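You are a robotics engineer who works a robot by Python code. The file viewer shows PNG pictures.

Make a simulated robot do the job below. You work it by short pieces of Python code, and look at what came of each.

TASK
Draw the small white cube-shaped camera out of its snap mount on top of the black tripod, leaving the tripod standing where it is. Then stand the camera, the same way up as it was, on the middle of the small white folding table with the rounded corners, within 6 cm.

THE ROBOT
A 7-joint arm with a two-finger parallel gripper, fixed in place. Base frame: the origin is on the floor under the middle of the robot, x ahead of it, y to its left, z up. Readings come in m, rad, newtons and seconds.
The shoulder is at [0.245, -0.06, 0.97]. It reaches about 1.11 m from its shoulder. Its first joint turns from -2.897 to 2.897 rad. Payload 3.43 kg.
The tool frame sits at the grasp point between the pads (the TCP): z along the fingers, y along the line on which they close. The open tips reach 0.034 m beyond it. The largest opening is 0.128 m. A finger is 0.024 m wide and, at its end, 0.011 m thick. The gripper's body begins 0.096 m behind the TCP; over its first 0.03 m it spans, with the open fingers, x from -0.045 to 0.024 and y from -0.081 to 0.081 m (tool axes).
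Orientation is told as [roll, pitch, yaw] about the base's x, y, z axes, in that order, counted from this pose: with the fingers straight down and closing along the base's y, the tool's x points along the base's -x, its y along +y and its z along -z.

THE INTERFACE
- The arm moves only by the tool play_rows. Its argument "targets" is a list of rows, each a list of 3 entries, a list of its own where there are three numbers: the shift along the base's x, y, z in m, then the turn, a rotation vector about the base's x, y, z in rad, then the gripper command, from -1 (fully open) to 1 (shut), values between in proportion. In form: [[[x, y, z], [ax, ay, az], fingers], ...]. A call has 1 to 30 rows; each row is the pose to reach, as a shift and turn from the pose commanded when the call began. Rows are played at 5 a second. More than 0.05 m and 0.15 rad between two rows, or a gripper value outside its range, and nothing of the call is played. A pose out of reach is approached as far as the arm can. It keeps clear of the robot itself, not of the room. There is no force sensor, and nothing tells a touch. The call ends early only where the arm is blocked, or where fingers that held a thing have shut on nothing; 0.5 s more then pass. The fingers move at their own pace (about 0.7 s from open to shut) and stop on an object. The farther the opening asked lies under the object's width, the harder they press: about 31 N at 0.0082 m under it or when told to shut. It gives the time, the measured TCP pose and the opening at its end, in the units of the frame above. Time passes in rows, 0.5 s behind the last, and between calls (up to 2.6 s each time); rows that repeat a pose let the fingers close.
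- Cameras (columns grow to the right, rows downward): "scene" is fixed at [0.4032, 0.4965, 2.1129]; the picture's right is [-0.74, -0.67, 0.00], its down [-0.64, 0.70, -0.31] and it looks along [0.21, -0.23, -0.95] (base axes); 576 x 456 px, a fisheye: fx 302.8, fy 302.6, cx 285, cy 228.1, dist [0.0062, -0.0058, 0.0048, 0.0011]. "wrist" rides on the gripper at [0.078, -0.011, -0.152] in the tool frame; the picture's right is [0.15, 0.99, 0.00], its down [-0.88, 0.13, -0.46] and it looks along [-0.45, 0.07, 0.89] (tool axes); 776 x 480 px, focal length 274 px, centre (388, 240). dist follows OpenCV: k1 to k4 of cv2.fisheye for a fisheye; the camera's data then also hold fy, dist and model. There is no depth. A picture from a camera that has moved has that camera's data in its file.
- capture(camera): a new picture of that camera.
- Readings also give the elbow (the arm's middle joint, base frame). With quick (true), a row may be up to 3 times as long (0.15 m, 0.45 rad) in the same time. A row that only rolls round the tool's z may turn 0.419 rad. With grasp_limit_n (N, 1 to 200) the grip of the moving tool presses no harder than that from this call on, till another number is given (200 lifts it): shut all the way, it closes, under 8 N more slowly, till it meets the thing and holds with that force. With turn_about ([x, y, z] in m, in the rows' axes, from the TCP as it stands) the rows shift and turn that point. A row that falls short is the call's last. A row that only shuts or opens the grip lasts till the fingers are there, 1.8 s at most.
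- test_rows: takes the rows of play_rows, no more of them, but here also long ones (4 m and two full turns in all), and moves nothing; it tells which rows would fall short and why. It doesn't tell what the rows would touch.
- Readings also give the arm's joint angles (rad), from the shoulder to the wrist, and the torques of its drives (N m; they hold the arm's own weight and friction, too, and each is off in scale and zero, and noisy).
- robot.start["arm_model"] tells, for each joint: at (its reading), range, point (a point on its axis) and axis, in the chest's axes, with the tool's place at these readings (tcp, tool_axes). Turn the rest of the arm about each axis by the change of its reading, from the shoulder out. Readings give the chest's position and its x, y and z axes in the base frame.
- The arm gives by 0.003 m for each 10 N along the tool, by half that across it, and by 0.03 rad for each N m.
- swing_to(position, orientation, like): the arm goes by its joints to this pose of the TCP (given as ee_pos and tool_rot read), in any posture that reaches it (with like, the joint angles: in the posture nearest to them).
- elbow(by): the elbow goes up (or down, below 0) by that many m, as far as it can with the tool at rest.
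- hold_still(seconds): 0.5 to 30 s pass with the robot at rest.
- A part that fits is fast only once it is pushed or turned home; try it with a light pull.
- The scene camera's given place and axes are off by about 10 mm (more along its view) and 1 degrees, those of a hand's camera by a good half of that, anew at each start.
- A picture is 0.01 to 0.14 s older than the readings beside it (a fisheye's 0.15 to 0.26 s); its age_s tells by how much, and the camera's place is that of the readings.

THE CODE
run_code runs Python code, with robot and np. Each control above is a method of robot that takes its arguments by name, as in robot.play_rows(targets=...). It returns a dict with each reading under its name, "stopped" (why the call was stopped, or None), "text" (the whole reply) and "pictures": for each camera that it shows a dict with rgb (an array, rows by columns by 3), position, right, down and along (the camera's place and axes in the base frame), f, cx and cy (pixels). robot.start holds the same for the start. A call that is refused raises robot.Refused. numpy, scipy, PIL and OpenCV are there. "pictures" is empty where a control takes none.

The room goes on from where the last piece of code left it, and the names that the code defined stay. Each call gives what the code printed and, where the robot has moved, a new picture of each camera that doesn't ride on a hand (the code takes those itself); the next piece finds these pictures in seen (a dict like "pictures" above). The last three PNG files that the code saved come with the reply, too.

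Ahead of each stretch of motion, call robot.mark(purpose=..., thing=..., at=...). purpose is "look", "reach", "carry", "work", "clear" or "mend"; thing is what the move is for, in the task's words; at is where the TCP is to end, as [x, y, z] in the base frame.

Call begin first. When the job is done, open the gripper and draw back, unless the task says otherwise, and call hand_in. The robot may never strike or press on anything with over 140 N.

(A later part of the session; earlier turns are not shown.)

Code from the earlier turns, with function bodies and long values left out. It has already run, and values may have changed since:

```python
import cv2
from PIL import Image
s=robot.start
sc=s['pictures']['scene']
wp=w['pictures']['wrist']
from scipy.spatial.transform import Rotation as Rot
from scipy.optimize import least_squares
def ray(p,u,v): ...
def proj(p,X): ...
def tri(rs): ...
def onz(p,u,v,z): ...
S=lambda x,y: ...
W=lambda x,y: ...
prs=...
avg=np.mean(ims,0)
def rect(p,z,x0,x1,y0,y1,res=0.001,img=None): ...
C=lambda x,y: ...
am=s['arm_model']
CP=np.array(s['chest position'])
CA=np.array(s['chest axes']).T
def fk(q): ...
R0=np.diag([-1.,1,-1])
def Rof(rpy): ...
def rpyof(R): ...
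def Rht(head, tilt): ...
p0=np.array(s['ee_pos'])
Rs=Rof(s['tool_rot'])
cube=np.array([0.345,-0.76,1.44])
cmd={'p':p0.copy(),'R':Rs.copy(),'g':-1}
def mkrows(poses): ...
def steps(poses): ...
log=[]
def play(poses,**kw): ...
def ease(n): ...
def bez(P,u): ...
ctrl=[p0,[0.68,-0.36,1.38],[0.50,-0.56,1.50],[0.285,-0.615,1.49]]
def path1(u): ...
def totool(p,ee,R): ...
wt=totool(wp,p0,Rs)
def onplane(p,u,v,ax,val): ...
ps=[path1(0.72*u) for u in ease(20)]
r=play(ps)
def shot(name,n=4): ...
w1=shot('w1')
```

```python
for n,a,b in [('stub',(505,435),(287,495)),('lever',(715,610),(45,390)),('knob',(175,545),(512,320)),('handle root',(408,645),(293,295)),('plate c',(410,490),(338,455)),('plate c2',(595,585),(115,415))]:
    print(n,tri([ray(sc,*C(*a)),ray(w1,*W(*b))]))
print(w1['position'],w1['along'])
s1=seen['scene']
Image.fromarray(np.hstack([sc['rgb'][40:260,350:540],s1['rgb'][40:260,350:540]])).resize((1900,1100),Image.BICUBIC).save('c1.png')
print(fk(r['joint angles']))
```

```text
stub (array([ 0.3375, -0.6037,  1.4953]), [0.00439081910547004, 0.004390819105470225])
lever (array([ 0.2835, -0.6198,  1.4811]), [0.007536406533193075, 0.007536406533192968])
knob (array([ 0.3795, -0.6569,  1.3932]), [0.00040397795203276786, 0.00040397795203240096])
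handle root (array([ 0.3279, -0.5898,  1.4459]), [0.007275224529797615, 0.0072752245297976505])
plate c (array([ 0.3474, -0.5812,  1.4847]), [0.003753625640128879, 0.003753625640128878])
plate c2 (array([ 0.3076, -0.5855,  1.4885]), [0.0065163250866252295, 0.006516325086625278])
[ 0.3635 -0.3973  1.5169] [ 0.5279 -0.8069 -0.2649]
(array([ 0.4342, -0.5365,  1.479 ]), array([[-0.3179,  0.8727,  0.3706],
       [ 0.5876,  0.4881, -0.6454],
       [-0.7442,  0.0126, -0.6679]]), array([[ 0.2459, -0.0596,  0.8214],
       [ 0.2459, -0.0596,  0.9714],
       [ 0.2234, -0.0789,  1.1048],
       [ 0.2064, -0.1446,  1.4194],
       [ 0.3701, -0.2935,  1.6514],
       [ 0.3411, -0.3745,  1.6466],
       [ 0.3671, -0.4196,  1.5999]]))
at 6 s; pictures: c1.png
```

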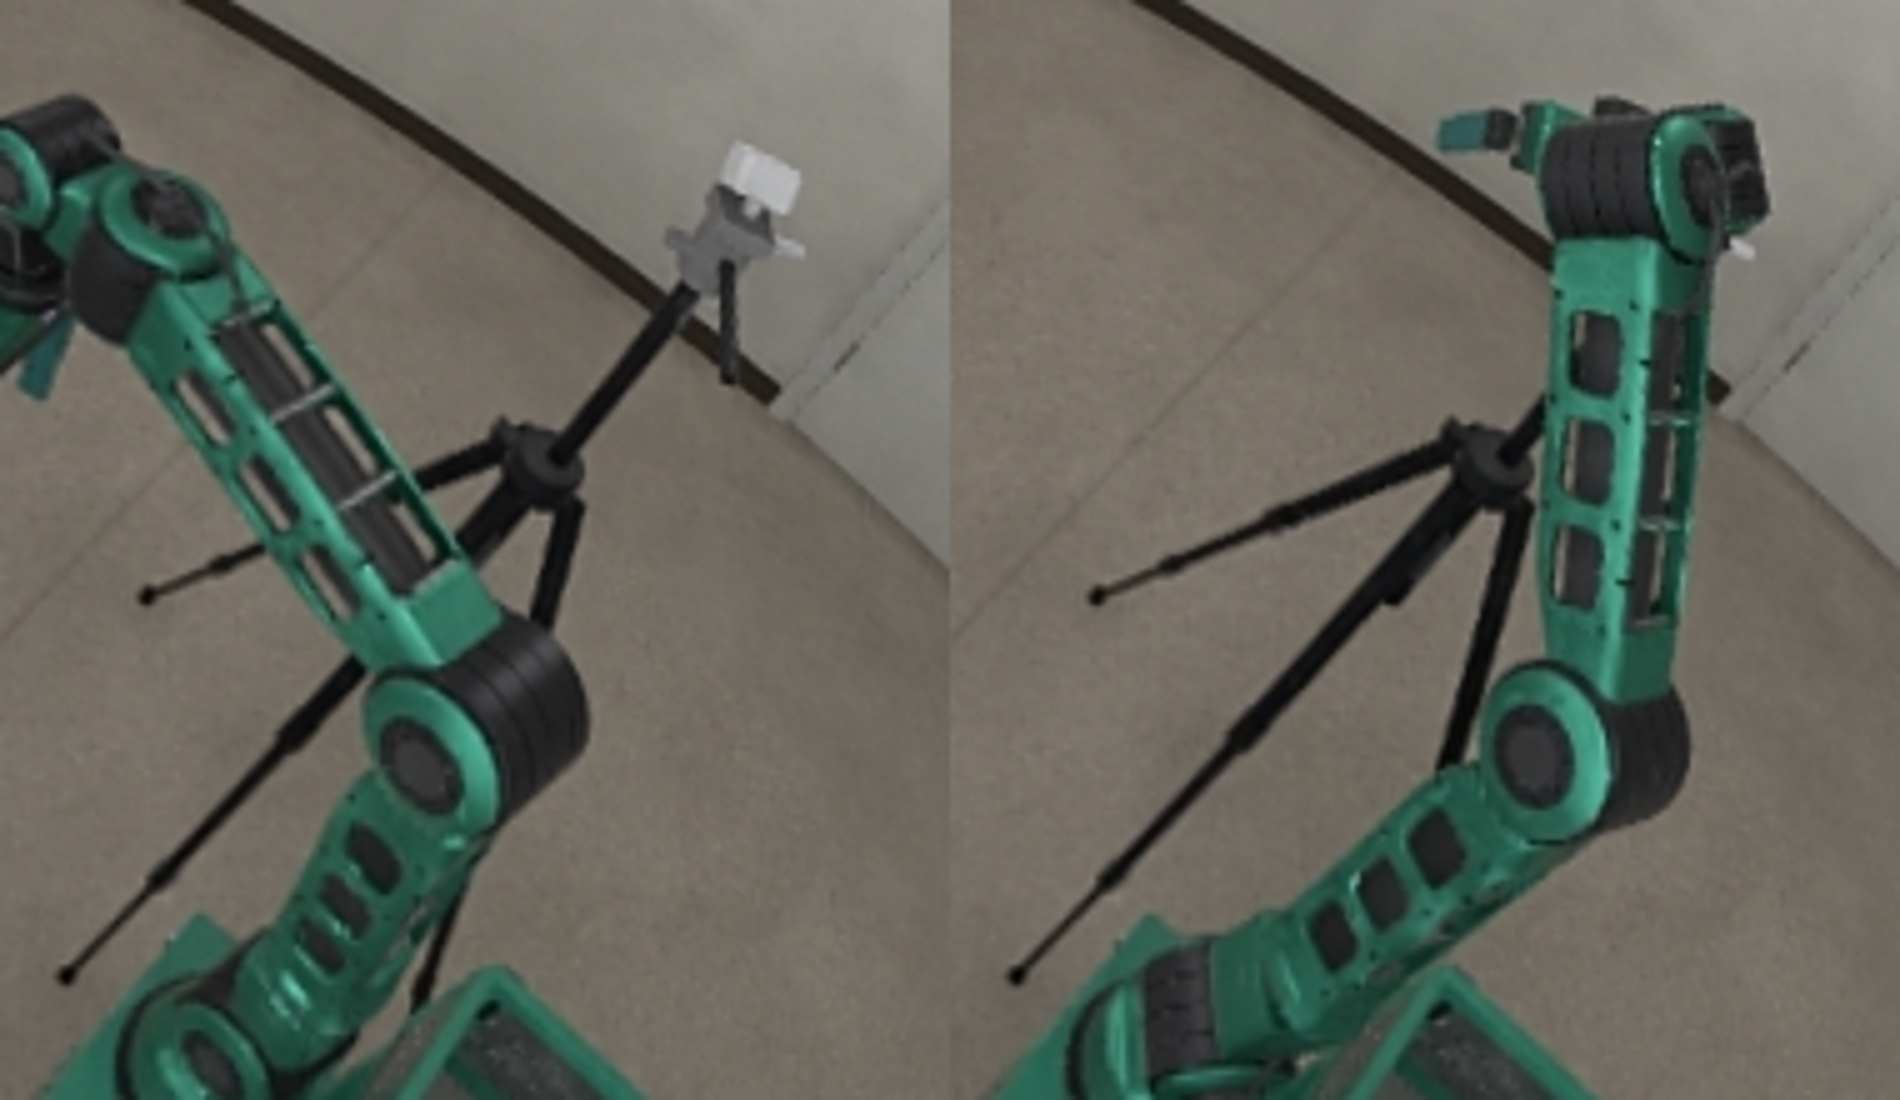

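```python
def virt(p,target,f=1500,size=(1000,1000),level=True):
    d=np.array(target)-p['position'];d/=np.linalg.norm(d)
    a=d.copy()
    if level: a[2]=0;a/=np.linalg.norm(a)
    rt=np.cross(a,[0,0,1]);rt/=np.linalg.norm(rt);dn=np.cross(a,rt)
    v={'position':p['position'],'right':rt,'down':dn,'along':a,'f':f,'cx':size[0]/2,'cy':size[1]/2-f*(d@dn)/(d@a)}
    U,V=np.meshgrid(np.arange(size[0]),np.arange(size[1]))
    D=((U-v['cx'])/f)[...,None]*rt+((V-v['cy'])/f)[...,None]*dn+a
    A=D@p['right'];B=D@p['down'];c=D@p['along']
    if p.get('model')=='fisheye':
        r=np.hypot(A,B);t=np.arctan2(r,c);k=p['dist'];td=t*(1+k[0]*t**2+k[1]*t**4+k[2]*t**6+k[3]*t**8)
        u=p['cx']+p['f']*td*A/r;w=p['cy']+p['fy']*td*B/r
    else:
        u=p['cx']+p['f']*A/c;w=p['cy']+p['f']*B/c
    v['rgb']=cv2.remap(p['rgb'],u.astype(np.float32),w.astype(np.float32),cv2.INTER_CUBIC)
    return v
def enh(a,lo=30,hi=200): return np.clip((a.astype(float)-lo)*255/(hi-lo),0,255).astype(np.uint8)
T=[0.3375,-0.604,1.47]
v1=virt(w1,T,f=1050)
sca=dict(sc);sca['rgb']=avg.round().astype(np.uint8)
v0=virt(sca,T,f=6400,level=False)
im=enh(v1['rgb']);cv2.line(im,(0,int(v1['cy'])),(1000,int(v1['cy'])),(255,0,0),1)
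Image.fromarray(np.hstack([im,enh(v0['rgb'],30,230)])).save('v1.png')
print(v1['cy'],v1['along'])
```

```text
263.6188593161593 [-0.1248 -0.9922  0.    ]
at 6 s; pictures: v1.png
```

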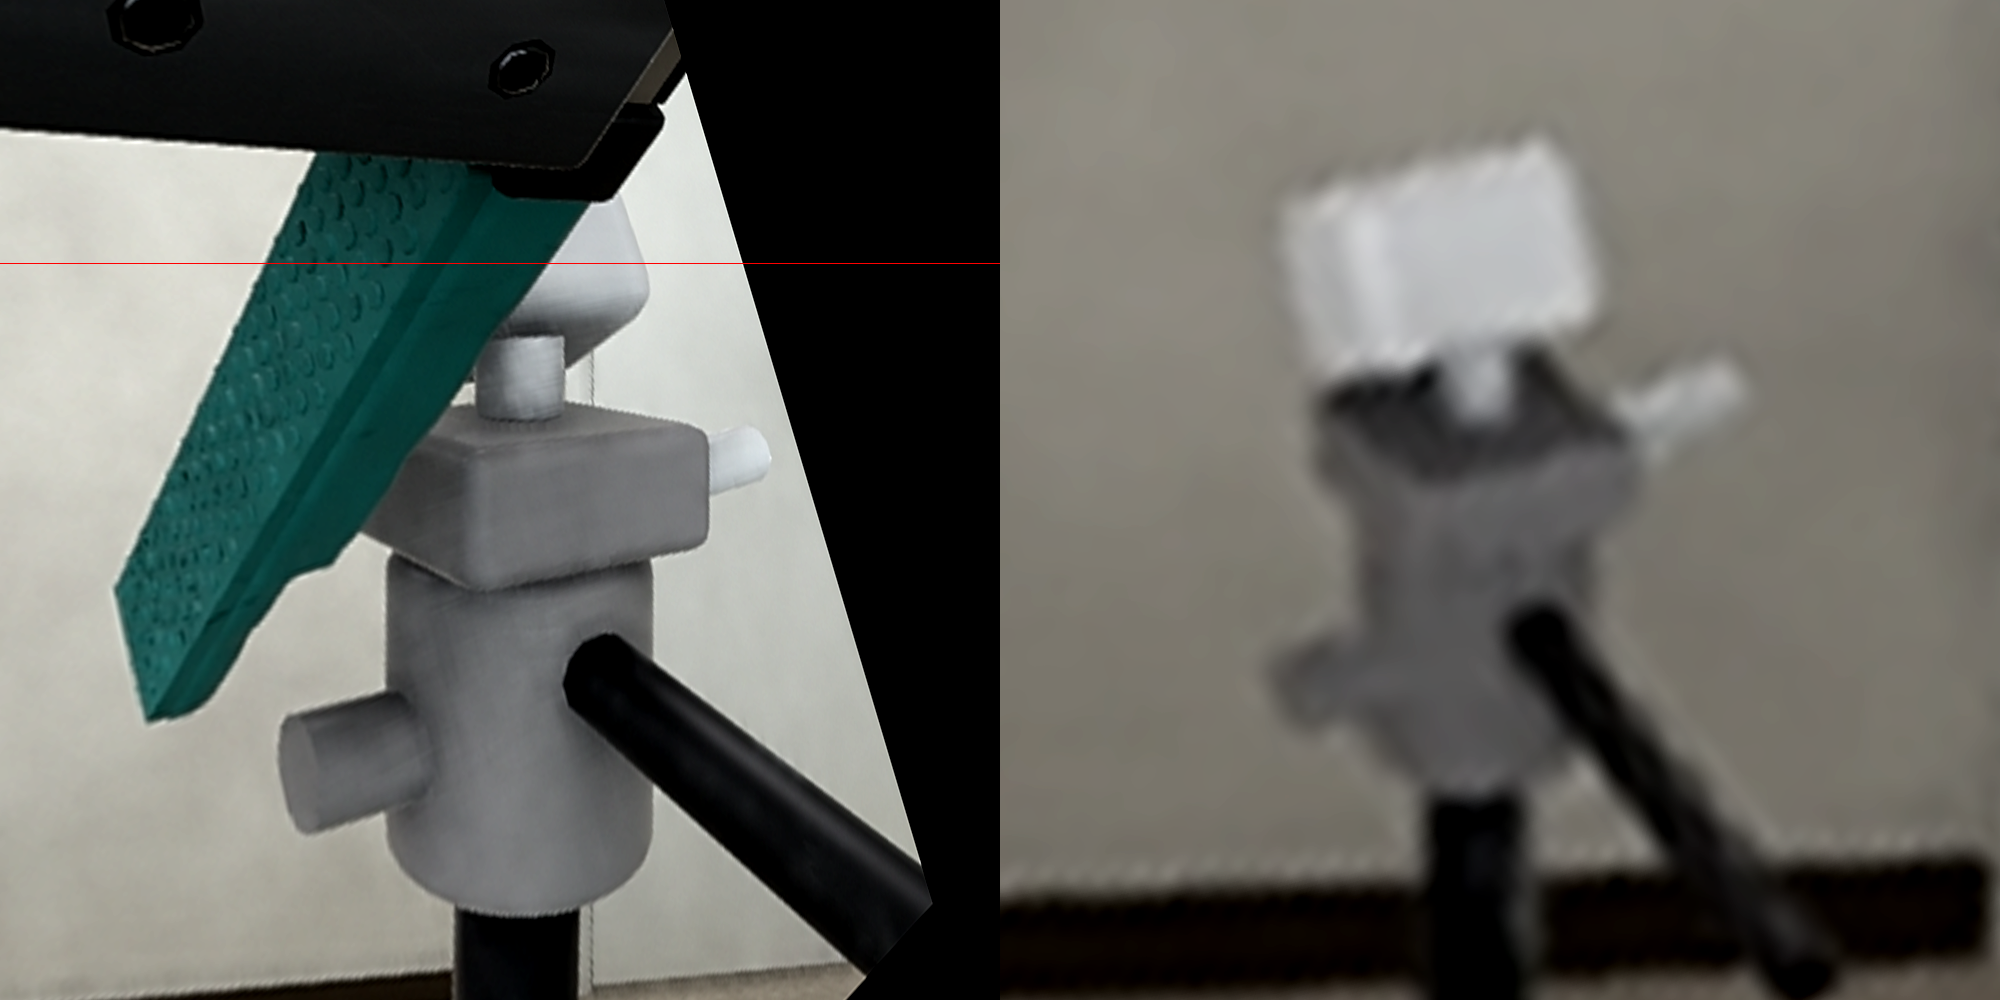

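```python
def crop(p,x0,y0,x1,y1,k,name=None,lo=20,hi=230,grid=10):
    im=cv2.resize(enh(p['rgb'][y0:y1,x0:x1],lo,hi),None,fx=k,fy=k,interpolation=cv2.INTER_CUBIC)
    for x in range((x0//grid+1)*grid,x1,grid):
        X=int((x-x0+.5)*k);cv2.line(im,(X,0),(X,10),(255,0,0),1);cv2.putText(im,str(x),(X-14,24),0,0.4,(255,0,0))
    for y in range((y0//grid+1)*grid,y1,grid):
        Y=int((y-y0+.5)*k);cv2.line(im,(0,Y),(10,Y),(255,0,0),1);cv2.putText(im,str(y),(12,Y+4),0,0.4,(255,0,0))
    if name: Image.fromarray(im).save(name)
    return im
obs={k:[('s',S(*a)),('w0',W(*b))] for k,(a,b) in prs.items()}
obs['tc1']=[('s',S(987,302)),('w1',W(1152,76))]
obs['tc2']=[('s',S(755,166)),('w1',W(1305,283))]
obs['dc']=[('s',S(711,127)),('w1',W(1330,328))]
obs['rock']=[('s',S(630,142)),('w1',W(1464,327))]
obs['stub']=[('s',C(505,435)),('w1',W(287,495))]
obs['hroot']=[('s',C(408,655)),('w1',W(293,293))]
obs['plc']=[('s',C(410,490)),('w1',W(338,455))]
obs['plc2']=[('s',C(595,580)),('w1',W(117,418))]
obs['obj']=[('s',S(725,355)),('w0',W(718,687))]
obs['plate']=[('s',S(577,481)),('w0',W(885,680))]
R1=Rof(r['tool_rot']);p1=np.array(r['ee_pos'])
cams={'s':sc,'w0':wp,'w1':w1}
def adj(p,d):
    M=np.array([p['right'],p['down'],p['along']]).T
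    M2=M@Rot.from_rotvec(d[3:]).as_matrix();q=dict(p)
    q['position']=p['position']+M@d[:3];q['right'],q['down'],q['along']=M2.T;return q
keys=list(obs)
X0=np.array([tri([ray(cams[c],*uv) for c,uv in obs[k]])[0] for k in keys])
def res(x):
    cs={'s':adj(sc,x[:6]),'w0':adj(wp,x[6:12]),'w1':adj(w1,x[6:12])}
    hw=x[12]
    o=[x[:3]/np.array([.007,.007,.012]),x[3:6]/0.012,x[6:9]/0.004,x[9:12]/0.007]
    for k,X in zip(keys,x[13:].reshape(-1,3)):
        for c,uv in obs[k]: o.append((proj(cs[c],X)-uv)/(0.5 if c=='s' else 0.7))
        if k.startswith('foot'): o.append([(X[2]-0.015)/0.012])
    for q,xx,sy in [((586,376),.012,-1),((587,440),-.012,-1),((980,431),.012,1),((962,488),-.012,1)]:
        o.append((proj(cs['w0'],p0+Rs@[xx,sy*hw,0.034])-W(*q))/1.0)
    o.append((proj(cs['s'],p0+[0,-hw-0.004,-0.034])-S(1070,357))/0.8)
    o.append((proj(cs['s'],p0+[0,hw+0.004,-0.034])-S(1004,420))/0.8)
    return np.concatenate(o)
so=least_squares(res,np.r_[np.zeros(12),0.07,X0.ravel()])
print(so.x[:13],so.cost)
cov=np.linalg.inv(so.jac.T@so.jac);sd=np.sqrt(np.diag(cov))
for k,X,e in zip(keys,so.x[13:].reshape(-1,3),sd[13:].reshape(-1,3)):print(k,X,e)
crop(sca,315,50,405,150,11,'g.png',lo=0,hi=150)
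```

```text
[ 0.0057  0.0013  0.0084  0.0044 -0.0075  0.0109 -0.0025 -0.0009  0.0075
 -0.001  -0.0018  0.0088  0.0692] 11.071867002125037
tag [ 1.0465 -0.1024  0.728 ] [0.0055 0.0033 0.0084]
m1 [ 0.7424 -0.1367  0.7234] [0.003  0.0027 0.008 ]
m2 [0.7378 0.0162 0.7208] [0.0029 0.0032 0.0068]
m3 [0.7392 0.2373 0.7283] [0.0029 0.0044 0.0061]
tag2 [ 1.125  -0.3277  0.6943] [0.008  0.0047 0.0115]
footA [ 0.7099 -0.9867  0.013 ] [0.0065 0.0104 0.0117]
footB [ 0.4224 -0.3576  0.0137] [0.006  0.0058 0.0104]
tc1 [ 1.0742 -0.636   0.7122] [0.0083 0.0072 0.0095]
tc2 [ 1.7431 -0.632   0.7257] [0.0155 0.0094 0.0109]
dc [ 1.8862 -0.631   0.7736] [0.0173 0.0099 0.0109]
rock [ 1.9762 -0.4616  0.8038] [0.0176 0.0088 0.0105]
stub [ 0.3377 -0.5877  1.4934] [0.0021 0.0093 0.0014]
hroot [ 0.328  -0.5747  1.4457] [0.0036 0.0149 0.0061]
plc [ 0.3479 -0.5608  1.4857] [0.0019 0.0102 0.0021]
plc2 [ 0.308  -0.5785  1.4843] [0.0032 0.0087 0.0018]
obj [ 1.3572 -0.1737  0.7351] [0.0092 0.004  0.0095]
plate [1.4796 0.1697 0.5645] [0.0097 0.0058 0.0108]
at 6 s; pictures: g.png
```

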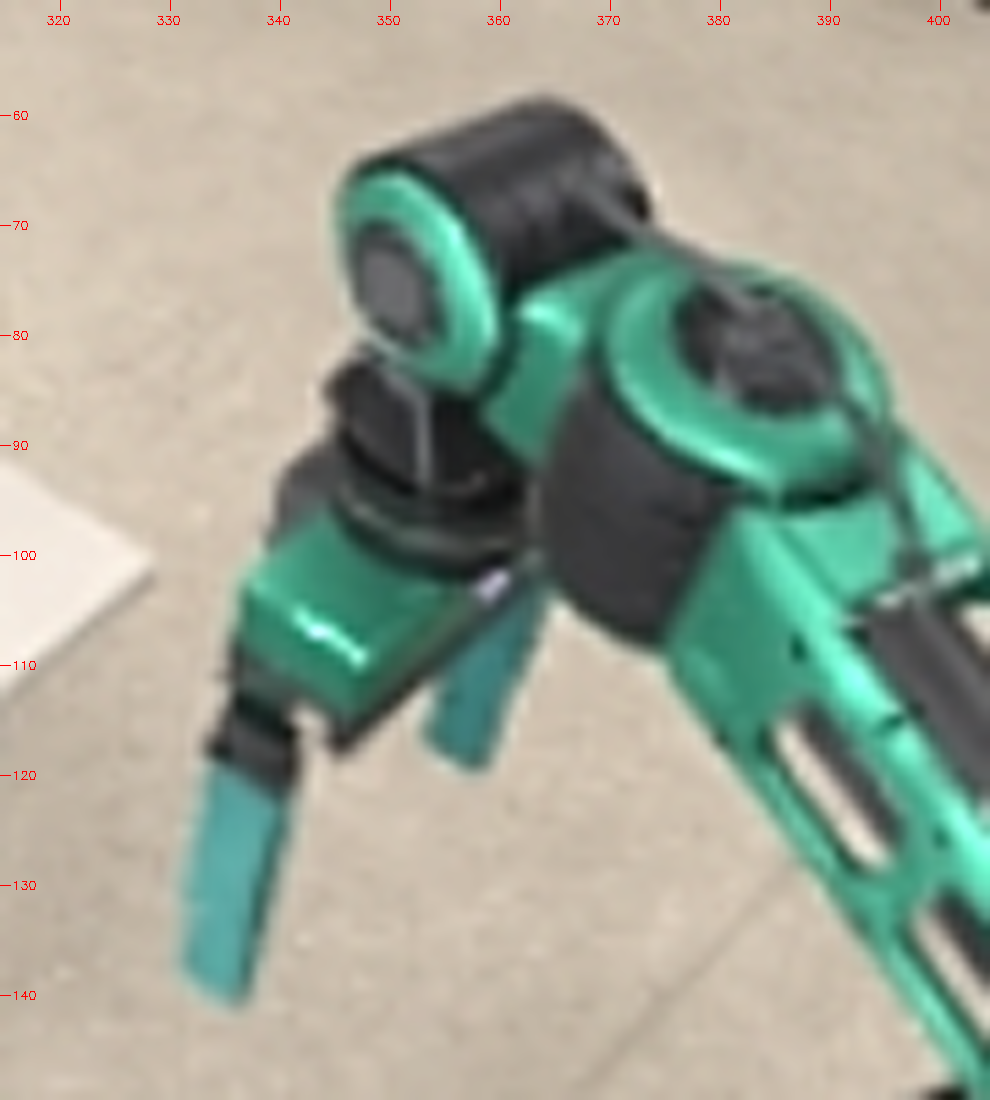

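```python
Rc=Rot.from_rotvec([0,0.0133,0]).as_matrix();tc=np.array([-0.0005,0,-0.003])
def FK(q):
    p,R,P=fk(q);return Rc@p+tc,Rc@R,P@Rc.T+tc
lim=np.array(am['range'])
def IK(p,R,q0,m=0.06,w=1e-3):
    def f(q):
        a,b,_=FK(q);return np.r_[(a-p),0.3*Rot.from_matrix(b@R.T).as_rotvec(),w*(q-q0)]
    so=least_squares(f,np.clip(q0,lim[:,0]+m+1e-4,lim[:,1]-m-1e-4),bounds=(lim[:,0]+m,lim[:,1]-m),max_nfev=60)
    return so.x,np.linalg.norm(so.fun[:6])
q1=np.array(r['joint angles']);print(FK(q1)[0],p1)
FL=np.diag([-1.,-1,1])
cube=np.array([0.343,-0.60,1.518])
for tilt in (40,45,50,55,60):
  for back in (0.0,0.02):
    R=Rht(-65,tilt);g=cube-back*R[:,2]
    out=[]
    for dz in (0,0.02,0.04):
        q,e=IK(g+[0,0,dz],R,np.array([1.6,0.3,0,0.5,0,1.6,-0.4]));out.append(round(e,4))
        if dz==0:qq=q
    print(tilt,back,out,qq)
```

```text
[ 0.4533 -0.5365  1.47  ] [ 0.4528 -0.5365  1.471 ]
40 0.0 [np.float64(0.0), np.float64(0.0), np.float64(0.0)] [ 1.6561  0.2261  0.5489  0.5247  1.2109  1.4862 -1.2809]
40 0.02 [np.float64(0.0), np.float64(0.0), np.float64(0.0)] [ 1.6713  0.2004  0.5115  0.5312  1.1317  1.5393 -1.2191]
45 0.0 [np.float64(0.0), np.float64(0.0), np.float64(0.0)] [ 1.7541  0.1906  0.5486  0.626   0.7677  1.5635 -0.885 ]
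45 0.02 [np.float64(0.0), np.float64(0.0), np.float64(0.0016)] [ 1.7347  0.1849  0.488   0.5859  0.6997  1.6209 -0.8359]
50 0.0 [np.float64(0.0), np.float64(0.0), np.float64(0.0117)] [ 1.7107  0.2227  0.4247  0.5702  0.3875  1.6846 -0.5592]
50 0.02 [np.float64(0.0), np.float64(0.0042), np.float64(0.0186)] [ 1.6831  0.2435  0.376   0.4777  0.3221  1.7572 -0.5061]
55 0.0 [np.float64(0.0), np.float64(0.013), np.float64(0.0273)] [ 1.5905  0.3632  0.2806  0.2842  0.1203  1.9079 -0.321 ]
55 0.02 [np.float64(0.0066), np.float64(0.0209), np.float64(0.0353)] [ 1.6287  0.3746  0.3524  0.2226  0.0017  1.9471 -0.2018]
60 0.0 [np.float64(0.0149), np.float64(0.0287), np.float64(0.0428)] [ 1.6123  0.3698  0.3208  0.2922  0.001   1.9471 -0.2054]
60 0.02 [np.float64(0.0238), np.float64(0.0378), np.float64(0.052)] [ 1.6342  0.3475  0.3414  0.2966  0.0008  1.9471 -0.2052]
at 6 s; pictures: none, as the robot has not moved
```

```python
def hv(a): return np.array([np.cos(np.radians(a)),np.sin(np.radians(a)),0])
h=hv(-65);lat=hv(25);Z=np.array([0,0,1.])
ax0=np.array([0.338,-0.59,0])
def segd(P,a,b):
    t=np.clip((P-a)@(b-a)/((b-a)@(b-a)+1e-12),0,1);return np.linalg.norm(P-a-t[:,None]*(b-a),axis=1)
def obst(ax0):
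    return {'cube':(ax0+0.01*h+1.518*Z,ax0+0.01*h+1.519*Z,0.034),'plate':(ax0+1.475*Z-0.012*h,ax0+1.475*Z+0.012*h,0.03),'col':(ax0+1.46*Z,ax0+1.0*Z,0.025),
     'knob':(ax0+1.43*Z,ax0+1.43*Z+0.045*lat,0.011),'lever':(ax0+1.48*Z,ax0+1.48*Z-0.055*lat,0.007),'handle':(ax0+1.455*Z,ax0+1.39*Z-0.17*h,0.012)}
gp=[[x,sy*y,z] for x in(-.012,.012) for sy in(-1,1) for y in(.064,.082) for z in np.linspace(-.096,.034,9)]
gp+=[[x,y,z] for x in(-.045,-.01,.024) for y in np.linspace(-.081,.081,9) for z in(-.096,-.13,-.17)]
gp+=[[x,y,z] for x in(.05,.105) for y in(-.04,0,.03) for z in(-.135,-.18)]
gp=np.array(gp)
def clear(p,R,ax=None):
    P=p+gp@R.T;d={k:segd(P,a,b).min()-rr for k,(a,b,rr) in obst(ax0 if ax is None else ax).items()};k=min(d,key=d.get);return k,round(d[k],3)
def Rz(a): return Rot.from_rotvec([0,0,a]).as_matrix()
def ss(x): x=np.clip(x,0,1);return x*x*(3-2*x)
Pa=cmd['p'].copy();Ra=cmd['R'].copy()
G=cube-0.02*Rht(-65,45)[:,2];pre=G-0.075*h+0.003*Z
ctrl=[Pa,Pa-0.11*Ra[:,2]+0.02*lat-0.02*Z,pre-0.09*h+0.02*lat,pre]
h0=np.degrees(-1.0616);t0=90-np.degrees(0.8347)
def path2(t):
    u=ss(t)
    return bez(ctrl,u),Rht(h0+(-65-h0)*u,t0+(45-t0)*u)@Rz(np.pi*ss((t-0.15)/0.8)),-1
ps=[path2(t) for t in np.arange(1,21)/20]
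for p,R,g in ps: print(p,clear(p,R),clear(p,R,ax0+[0,0.015,0]))
print(steps(ps))
print(robot.test_rows(targets=mkrows(ps))['text'])
Rg=Rht(-65,45)@FL
ex=[(G,Rg,-1),(G+0.03*Z,Rg,-1)]
print(robot.test_rows(targets=mkrows(ps+ex))['text'])
tb=np.array([0.878,0.08,0.745])
for hd in (-30,-10,13,35,55):
    Rp=Rht(hd,17)@FL
    Rm=Rht((-65+hd)/2,31)@FL
    e2=[(G+0.03*Z+0.08*lat-0.03*h,Rg,-1),(np.array([0.80,-0.38,1.3]),Rm,-1),(tb+0.1*Z,Rp,-1),(tb,Rp,-1)]
    print(hd,robot.test_rows(targets=mkrows(ps+ex+e2))['text'])
```

```text
[ 0.4542 -0.5363  1.4715] ('knob', np.float64(0.013)) ('cube', np.float64(0.008))
[ 0.4526 -0.5314  1.4748] ('knob', np.float64(0.012)) ('cube', np.float64(0.009))
[ 0.4494 -0.524   1.4797] ('knob', np.float64(0.01)) ('plate', np.float64(0.01))
[ 0.4442 -0.5149  1.4858] ('knob', np.float64(0.011)) ('plate', np.float64(0.01))
[ 0.4364 -0.5046  1.4926] ('plate', np.float64(0.014)) ('plate', np.float64(0.008))
[ 0.426  -0.4941  1.4996] ('plate', np.float64(0.013)) ('plate', np.float64(0.004))
[ 0.4129 -0.4842  1.5064] ('plate', np.float64(0.026)) ('plate', np.float64(0.012))
[ 0.3978 -0.4756  1.5127] ('handle', np.float64(0.033)) ('handle', np.float64(0.025))
[ 0.3813 -0.4691  1.5182] ('handle', np.float64(0.036)) ('handle', np.float64(0.028))
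[ 0.3644 -0.465   1.5229] ('handle', np.float64(0.043)) ('handle', np.float64(0.035))
[ 0.3482 -0.4637  1.5268] ('cube', np.float64(0.045)) ('cube', np.float64(0.033))
[ 0.3338 -0.4655  1.5297] ('cube', np.float64(0.03)) ('cube', np.float64(0.02))
[ 0.3218 -0.47    1.5318] ('cube', np.float64(0.031)) ('cube', np.float64(0.021))
[ 0.3129 -0.4769  1.5333] ('cube', np.float64(0.035)) ('cube', np.float64(0.025))
[ 0.3071 -0.4855  1.5342] ('cube', np.float64(0.042)) ('cube', np.float64(0.034))
[ 0.3042 -0.4949  1.5348] ('cube', np.float64(0.048)) ('cube', np.float64(0.042))
[ 0.3035 -0.5041  1.535 ] ('cube', np.float64(0.051)) ('cube', np.float64(0.047))
[ 0.304  -0.5119  1.5351] ('cube', np.float64(0.052)) ('cube', np.float64(0.045))
[ 0.3049 -0.5173  1.5351] ('cube', np.float64(0.051)) ('cube', np.float64(0.039))
[ 0.3053 -0.5192  1.5351] ('cube', np.float64(0.05)) ('cube', np.float64(0.037))
(np.float64(0.01862122349876238), 0.2968014734218008)
would fall short: row 18, 19, 20 (row 18: joint 1, 7 at its end (1 is at the shoulder); short by 0.002 m and 1.117 rad; another posture of the arm reaches the last pose)
would fall short: row 18, 19, 20, 21 (row 18: joint 1, 7 at its end (1 is at the shoulder); short by 0.002 m and 1.117 rad; another posture of the arm reaches the last pose)
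-30 would fall short: row 18, 19, 20, 21, 24, 25, 26 (row 18: joint 1, 7 at its end (1 is at the shoulder); short by 0.002 m and 1.117 rad; another posture of the arm reaches the last pose)
-10 would fall short: row 18, 19, 20, 21, 25, 26 (row 18: joint 1, 7 at its end (1 is at the shoulder); short by 0.002 m and 1.117 rad; another posture of the arm reaches the last pose)
13 would fall short: row 18, 19, 20, 21, 25 (row 18: joint 1, 7 at its end (1 is at the shoulder); short by 0.002 m and 1.117 rad; another posture of the arm reaches the last pose)
35 would fall short: row 18, 19, 20, 21 (row 18: joint 1, 7 at its end (1 is at the shoulder); short by 0.002 m and 1.117 rad; another posture of the arm reaches the last pose)
55 would fall short: row 18, 19, 20, 21, 24, 25, 26 (row 18: joint 1, 7 at its end (1 is at the shoulder); short by 0.002 m and 1.117 rad; another posture of the arm reaches the last pose)
at 6 s; pictures: scene
```

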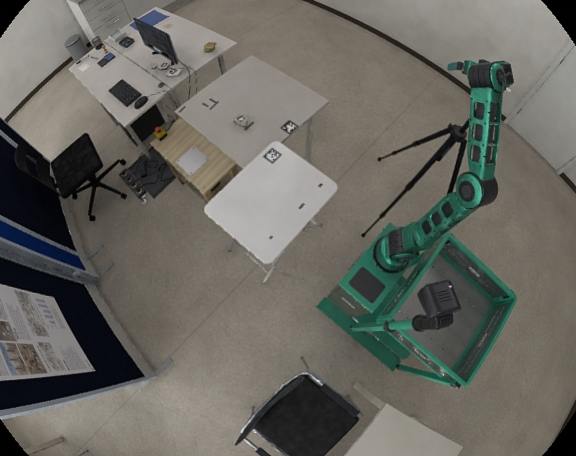

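```python
def IKfix(p,R,q0,j,val):
    def f(q):
        a,b,_=FK(q);return np.r_[(a-p),0.3*Rot.from_matrix(b@R.T).as_rotvec(),0.3*(q[j]-val)]
    so=least_squares(f,q0,max_nfev=80);return so.x,np.linalg.norm(so.fun)
for name,p in (('pre',pre),('G',G),('lift',G+0.03*Z)):
    print(name)
    q=np.array([1.5,0.2,0.,0.6,0,1.6,2.9])
    for v in (0,0.3,0.6,0.9,1.2):
        q,e=IKfix(p,Rg,q,4,v);print(q.round(2),round(e,4),FK(q)[2][3].round(3))
    q=np.array([1.3,0.2,0.,0.6,0,1.6,-3.2])
    for v in (-0.3,-0.6,-0.9,-1.2):
        q,e=IKfix(p,Rg,q,4,v);print(q.round(2),round(e,4),FK(q)[2][3].round(3))
for hd in (-20,0,13,25,35,50):
    print('place',hd)
    Rp=Rht(hd,17)@FL
    for v in (-0.6,-0.3,0,0.3,0.6):
        q,e=IKfix(tb-0.02*Rp[:,2],Rp,np.array([-0.2,0.9,0,2.0,0,-1.0,3.1]),2,v);print(q.round(2),round(e,4),FK(q)[2][3].round(3))
```

```text
pre
[ 3.36  0.18  2.07  0.93 -0.    1.52  2.93] 0.0 [ 0.194 -0.081  1.418]
[3.35 0.16 2.1  0.91 0.3  1.53 2.67] 0.0 [ 0.204 -0.083  1.419]
[3.21 0.13 1.98 0.85 0.6  1.55 2.4 ] 0.0 [ 0.22  -0.095  1.42 ]
[2.59 0.08 1.33 0.73 0.9  1.63 2.1 ] 0.0 [ 0.246 -0.118  1.419]
[ 1.21  0.19 -0.41  0.49  1.2   2.    1.69] 0.0 [ 0.292 -0.179  1.405]
[ 0.13 -0.19 -1.2   0.91 -0.3   1.53 -3.09] 0.0 [ 0.187 -0.089  1.416]
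[-0.07 -0.21 -1.42  0.85 -0.6   1.55 -2.82] 0.0 [ 0.18  -0.106  1.414]
[-0.38 -0.25 -1.67  0.73 -0.9   1.63 -2.52] 0.0 [ 0.173 -0.14   1.407]
[-0.81 -0.38 -1.73  0.49 -1.2   2.   -2.1 ] 0.0 [ 0.172 -0.215  1.387]
G
[2.36 0.17 1.09 0.76 0.   1.53 2.95] 0.0 [ 0.222 -0.153  1.412]
[2.22 0.16 0.99 0.73 0.3  1.54 2.68] 0.0 [ 0.234 -0.156  1.412]
[1.88 0.17 0.65 0.64 0.6  1.59 2.4 ] 0.0 [ 0.255 -0.172  1.409]
[1.43 0.27 0.07 0.41 0.9  1.77 2.08] 0.0 [ 0.289 -0.217  1.394]
[ 1.3   0.39 -0.38  0.21  1.19  2.09  1.74] 0.0128 [ 0.305 -0.266  1.371]
[ 2.35  0.2   1.05  0.73 -0.3   1.54 -3.07] 0.0 [ 0.213 -0.162  1.409]
[ 2.24  0.25  0.94  0.64 -0.6   1.59 -2.8 ] 0.0 [ 0.207 -0.186  1.402]
[ 2.03  0.37  0.89  0.4  -0.9   1.77 -2.48] 0.0 [ 0.209 -0.242  1.382]
[ 1.88  0.48  1.08  0.21 -1.19  2.09 -2.13] 0.0129 [ 0.229 -0.289  1.36 ]
lift
[1.88 0.25 0.62 0.45 0.   1.71 2.95] 0.0 [ 0.243 -0.208  1.398]
[1.68 0.27 0.39 0.37 0.3  1.75 2.67] 0.0 [ 0.263 -0.218  1.394]
[1.48 0.34 0.09 0.2  0.6  1.87 2.37] 0.0052 [ 0.286 -0.251  1.38 ]
[ 1.38  0.35 -0.09  0.2   0.89  1.91  2.08] 0.0177 [ 0.296 -0.251  1.379]
[ 1.31  0.36 -0.3   0.21  1.18  2.01  1.78] 0.0337 [ 0.304 -0.255  1.377]
[ 1.9   0.31  0.69  0.37 -0.3   1.75 -3.05] 0.0 [ 0.234 -0.227  1.39 ]
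[ 1.83  0.4   0.73  0.2  -0.6   1.87 -2.75] 0.0053 [ 0.237 -0.266  1.373]
[ 1.88  0.43  0.86  0.2  -0.89  1.91 -2.46] 0.0177 [ 0.229 -0.272  1.37 ]
[ 1.9   0.45  1.02  0.21 -1.18  2.01 -2.17] 0.0337 [ 0.226 -0.279  1.366]
place -20
[-1.17  1.13 -0.6   2.2   0.76 -0.4   4.7 ] 0.0 [0.448 0.325 1.125]
[-0.96  1.04 -0.3   2.19  1.03 -0.44  4.65] 0.0 [0.509 0.27  1.16 ]
[-0.73  1.01 -0.    2.18  1.27 -0.48  4.61] 0.0 [0.564 0.212 1.17 ]
[-0.51  1.03  0.3   2.16  1.52 -0.54  4.59] 0.0 [0.615 0.151 1.16 ]
[-0.3   1.12  0.6   2.15  1.79 -0.6   4.57] 0.0 [0.661 0.087 1.126]
place 0
[-1.05  1.17 -0.6   2.34  0.87 -0.96  4.76] 0.0 [0.496 0.305 1.106]
[-0.82  1.07 -0.3   2.34  1.14 -0.98  4.72] 0.0 [0.554 0.239 1.146]
[-0.59  1.03 -0.    2.33  1.39 -1.    4.69] 0.0 [0.604 0.169 1.159]
[-0.35  1.06  0.3   2.33  1.65 -1.02  4.67] 0.0 [0.648 0.096 1.148]
[ 0.32  1.21  0.6   2.34 -0.99 -1.67  1.6 ] 0.0 [ 0.683 -0.176  1.09 ]
place 13
[-0.47  1.08 -0.6   2.36 -1.55 -1.38  2.08] 0.0 [0.643 0.11  1.146]
[-0.42  0.88 -0.3   2.37 -0.35 -1.37  3.02] 0.0 [0.61  0.081 1.222]
[-0.33  0.88  0.    2.37  0.5  -1.37  3.66] 0.0 [0.618 0.061 1.22 ]
[-0.2   1.05  0.3   2.36  1.57 -1.38  4.5 ] 0.0 [0.664 0.037 1.154]
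[ 0.02  1.16  0.6   2.35  1.94 -1.4   4.56] 0.0 [ 0.692 -0.044  1.11 ]
place 25
[-0.32  1.16 -0.6   2.32 -1.94 -1.06  1.61] 0.0 [0.677 0.052 1.111]
[-0.09  1.06 -0.3   2.33 -1.65 -1.03  1.61] 0.0 [ 0.677 -0.034  1.148]
[ 0.14  1.03  0.    2.33 -1.39 -1.01  1.59] 0.0 [ 0.669 -0.118  1.158]
[ 0.38  1.07  0.3   2.34 -1.14 -0.99  1.57] 0.0 [ 0.654 -0.203  1.145]
[ 0.61  1.17  0.6   2.34 -0.87 -0.97  1.52] 0.0 [ 0.63  -0.287  1.105]
place 35
[-0.22  1.13 -0.6   2.25 -1.85 -0.82  1.66] 0.0 [0.682 0.012 1.122]
[-0.    1.04 -0.3   2.26 -1.56 -0.78  1.65] 0.0 [ 0.674 -0.071  1.157]
[ 0.23  1.01  0.    2.27 -1.31 -0.74  1.63] 0.0 [ 0.659 -0.151  1.167]
[ 0.46  1.04  0.3   2.28 -1.07 -0.71  1.6 ] 0.0 [ 0.638 -0.232  1.155]
[ 0.68  1.14  0.6   2.29 -0.8  -0.69  1.56] 0.0 [ 0.608 -0.312  1.118]
place 50
[-0.12  1.12 -0.6   2.09 -1.77 -0.51  1.74] 0.0 [ 0.686 -0.032  1.126]
[ 0.09  1.03 -0.3   2.11 -1.5  -0.43  1.72] 0.0 [ 0.67  -0.108  1.159]
[ 0.31  1.   -0.    2.13 -1.26 -0.37  1.69] 0.0 [ 0.649 -0.183  1.169]
[ 0.53  1.03  0.3   2.14 -1.01 -0.32  1.64] 0.0 [ 0.623 -0.257  1.159]
[ 0.74  1.13  0.6   2.15 -0.75 -0.28  1.59] 0.0 [ 0.59  -0.331  1.125]
at 6 s; pictures: none, as the robot has not moved
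```

```python
def mkpath(tp,back,n=24):
    pre=cube-back*Rht(-65,tp+4)[:,2]
    ctrl=[Pa,Pa+0.035*lat+0.07*Z-0.03*h,pre+0.11*lat-0.02*h+0.01*Z,pre]
    def f(t):
        u=ss(t);x=np.clip((t-0.1)/0.85,0,1);ro=0.5*x+0.5*ss(x)
        return bez(ctrl,u),Rht(h0+(-65-h0)*u,t0+(tp-t0)*u-3*np.sin(np.pi*u))@Rz(np.pi*ro),-1
    return [f(t) for t in np.arange(1,n+1)/n]
for tp,back in((38,.09),(40,.09),(42,.09),(43,.085)):
    ps=mkpath(tp,back)
    print(tp,back,ps[-1][0],steps(ps),[float(clear(p,R)[1]) for p,R,g in ps])
    print([round(float(np.linalg.norm(p-0.251*R[:,2]-[0.258,-0.06,0.965])),3) for p,R,g in ps])
    print(robot.test_rows(targets=mkrows(ps+ex))['text'])
```

```text
38 0.09 [ 0.3147 -0.5394  1.5782] (np.float64(0.013406365084104371), 0.1951950719393508) [0.013, 0.015, 0.014, 0.01, 0.011, 0.019, 0.028, 0.035, 0.045, 0.058, 0.07, 0.078, 0.084, 0.069, 0.055, 0.043, 0.036, 0.033, 0.034, 0.038, 0.042, 0.046, 0.049, 0.05]
[0.752, 0.753, 0.755, 0.758, 0.761, 0.764, 0.768, 0.772, 0.776, 0.78, 0.784, 0.789, 0.793, 0.798, 0.802, 0.806, 0.81, 0.814, 0.817, 0.82, 0.822, 0.823, 0.824, 0.825]
every row is in reach
40 0.09 [ 0.3156 -0.5413  1.5805] (np.float64(0.013421076285536914), 0.1952336479872851) [0.013, 0.015, 0.014, 0.01, 0.011, 0.019, 0.028, 0.035, 0.046, 0.058, 0.07, 0.078, 0.084, 0.069, 0.055, 0.043, 0.036, 0.033, 0.034, 0.038, 0.042, 0.046, 0.049, 0.05]
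[0.752, 0.753, 0.756, 0.758, 0.762, 0.766, 0.77, 0.774, 0.779, 0.784, 0.789, 0.794, 0.8, 0.805, 0.81, 0.815, 0.819, 0.823, 0.827, 0.83, 0.832, 0.834, 0.835, 0.836]
every row is in reach
42 0.09 [ 0.3166 -0.5433  1.5827] (np.float64(0.013437030382833805), 0.19529545439544532) [0.013, 0.015, 0.013, 0.01, 0.011, 0.019, 0.028, 0.036, 0.046, 0.059, 0.07, 0.078, 0.084, 0.07, 0.055, 0.043, 0.036, 0.033, 0.034, 0.038, 0.042, 0.046, 0.049, 0.05]
[0.752, 0.754, 0.756, 0.759, 0.763, 0.767, 0.772, 0.777, 0.783, 0.788, 0.794, 0.8, 0.806, 0.812, 0.818, 0.823, 0.828, 0.833, 0.837, 0.84, 0.843, 0.845, 0.846, 0.846]
every row is in reach
43 0.085 [ 0.3185 -0.5475  1.5802] (np.float64(0.013394264704295245), 0.1953350554587801) [0.013, 0.015, 0.013, 0.01, 0.011, 0.019, 0.028, 0.035, 0.046, 0.058, 0.07, 0.078, 0.083, 0.068, 0.053, 0.04, 0.032, 0.028, 0.03, 0.034, 0.038, 0.043, 0.046, 0.047]
[0.752, 0.754, 0.756, 0.759, 0.763, 0.768, 0.773, 0.778, 0.784, 0.79, 0.796, 0.802, 0.808, 0.814, 0.82, 0.825, 0.83, 0.835, 0.839, 0.843, 0.846, 0.848, 0.849, 0.85]
every row is in reach
at 6 s; pictures: scene
```

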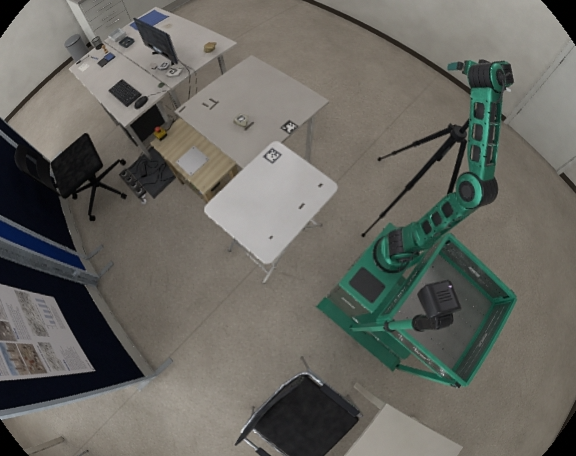

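```python
def trap(x,a=0.15):
    x=np.clip(x,0,1);v=1/(1-a)
    return v*x*x/(2*a) if x<a else (1-v*(1-x)**2/(2*a) if x>1-a else v*(x-a/2))
tp=41;pre=cube-0.095*Rht(-65,45)[:,2]
ctrl=[Pa,Pa+0.045*lat+0.055*Z-0.03*h,pre+0.11*lat-0.02*h+0.01*Z,pre]
def f(t):
    u=trap(t,0.15)
    return bez(ctrl,u),Rht(h0+(-65-h0)*u,t0+(tp-t0)*u)@Rz(np.pi*trap((t-0.09)/0.87,0.15)),-1
ps=[f(t) for t in np.arange(1,31)/30]
cl=[float(clear(p,R)[1]) for p,R,g in ps];st=steps(ps)
tx=robot.test_rows(targets=mkrows(ps))['text']
print(st,cl,tx)
if st[1]<0.15 and min(cl)>=0.012 and min(cl[6:])>0.028 and 'every row' in tx:
    robot.mark(purpose='reach',thing='small white cube-shaped camera',at=G.tolist())
    r=play(ps);w2=shot('w2');r2=r
```

```text
(np.float64(0.01160864158629155), 0.14353633651700734) [0.013, 0.014, 0.016, 0.016, 0.016, 0.018, 0.023, 0.031, 0.035, 0.042, 0.051, 0.061, 0.07, 0.079, 0.084, 0.088, 0.077, 0.066, 0.055, 0.046, 0.039, 0.034, 0.032, 0.033, 0.036, 0.041, 0.046, 0.05, 0.052, 0.053] every row is in reach
at 6 s; pictures: scene
```

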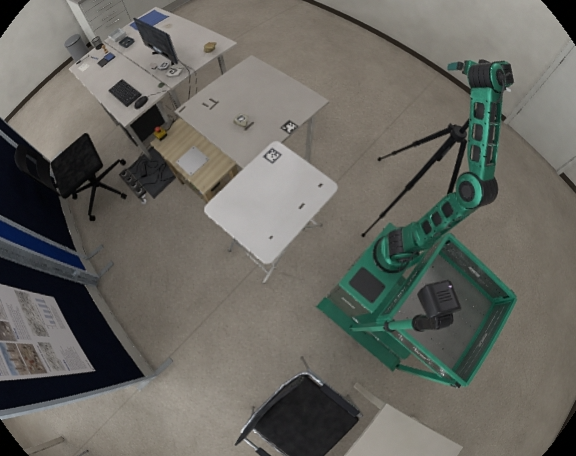

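```python
robot.mark(purpose='reach',thing='small white cube-shaped camera',at=G.tolist())
r=play(ps);w2=shot('w2');r2=r
```

```text
time_s: 12.2
ee_pos: [0.3135, -0.5396, 1.5879]
tool_rot: [0.008, 0.854, 2.019]
grip_width: 0.1279
joint angles: [2.297, 0.143, 1.035, 0.574, 0.33, 1.648, 2.635]
joint torques: [0.25, -9.12, 2.59, -6.76, -0.72, -0.79, -0.02]
elbow: [0.214, -0.1461, 1.4191]
joints allow a turn about the tool's z of: [0.524, -3.142]
chest position: [0.2587, 0.0003, 0.9677]
chest axes: [[0.9999, 0.0, -0.0136], [0.0, 1.0, 0.0001], [0.0136, -0.0001, 0.9999]]
cmd [ 0.3146 -0.5391  1.5852] [0.     0.8552 2.0071]
at 12 s; pictures: scene, w2.png
```

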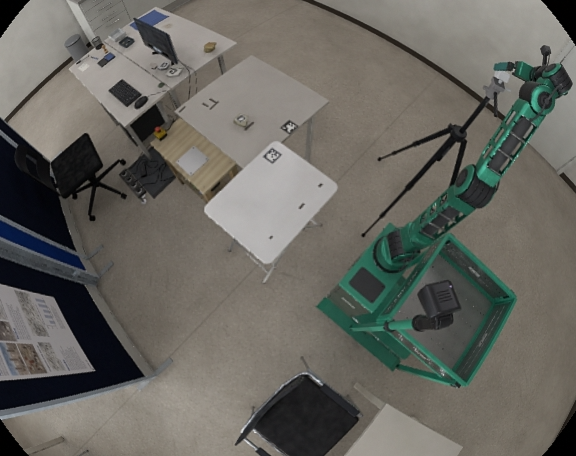

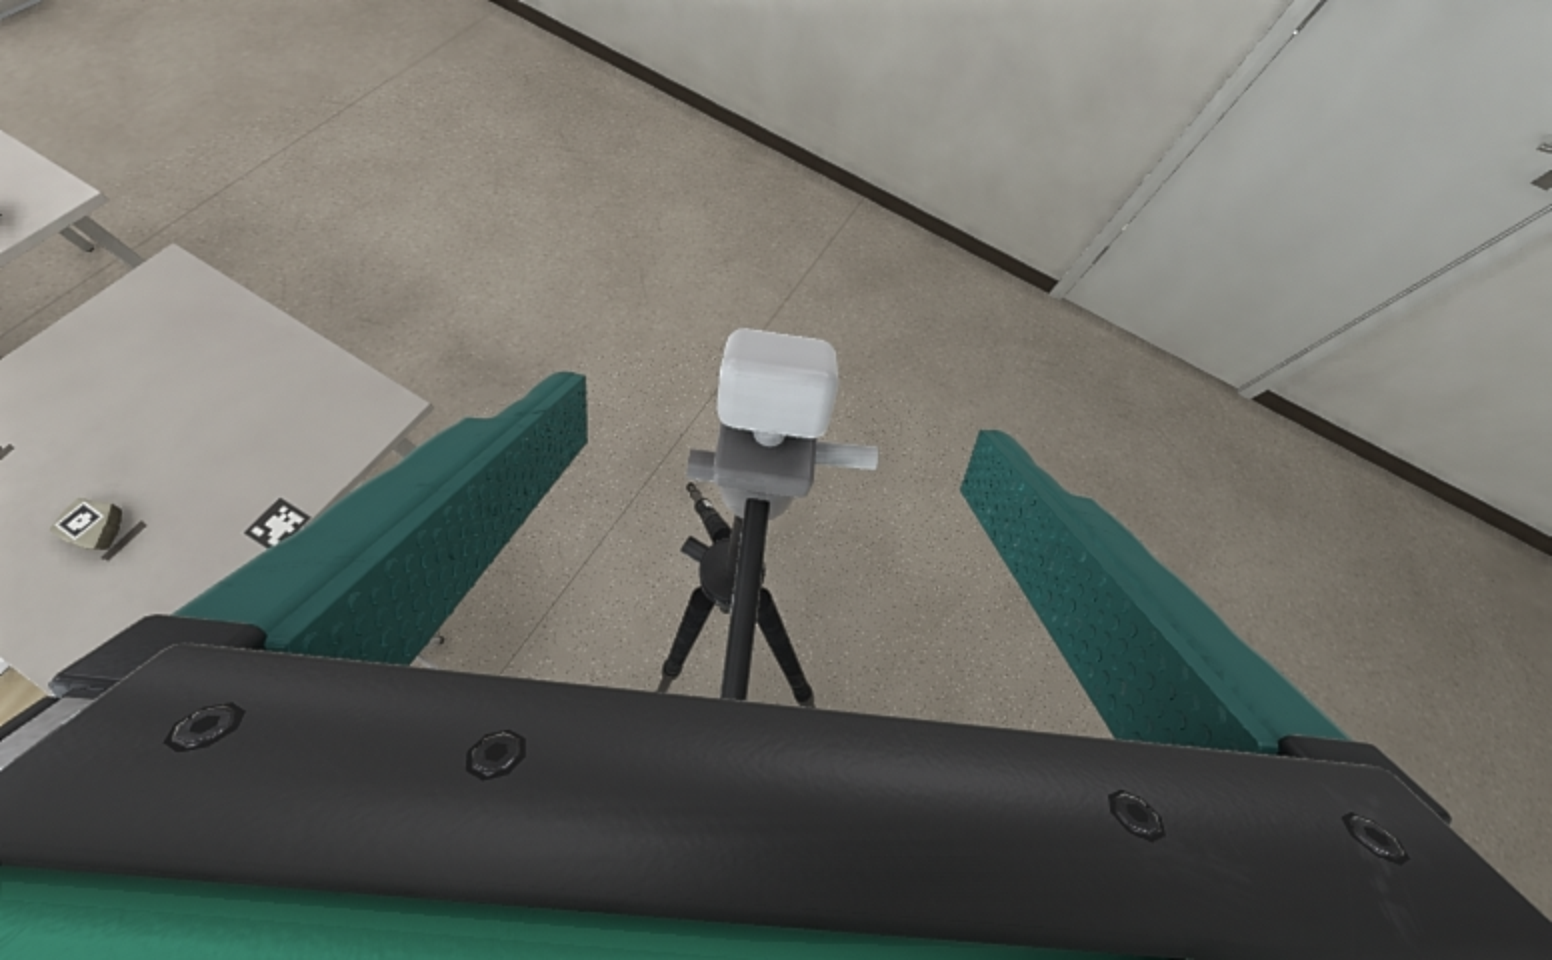

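```python
crop(w2,335,150,450,270,10,'c2.png',lo=30,hi=220)
crop(w1,10,150,230,320,7,'c1.png',lo=40,hi=200)
s2=seen['scene']
crop(s2,470,30,576,140,10,'s2.png',lo=0,hi=220)
```

```text
at 12 s; pictures: c2.png, c1.png, s2.png
```

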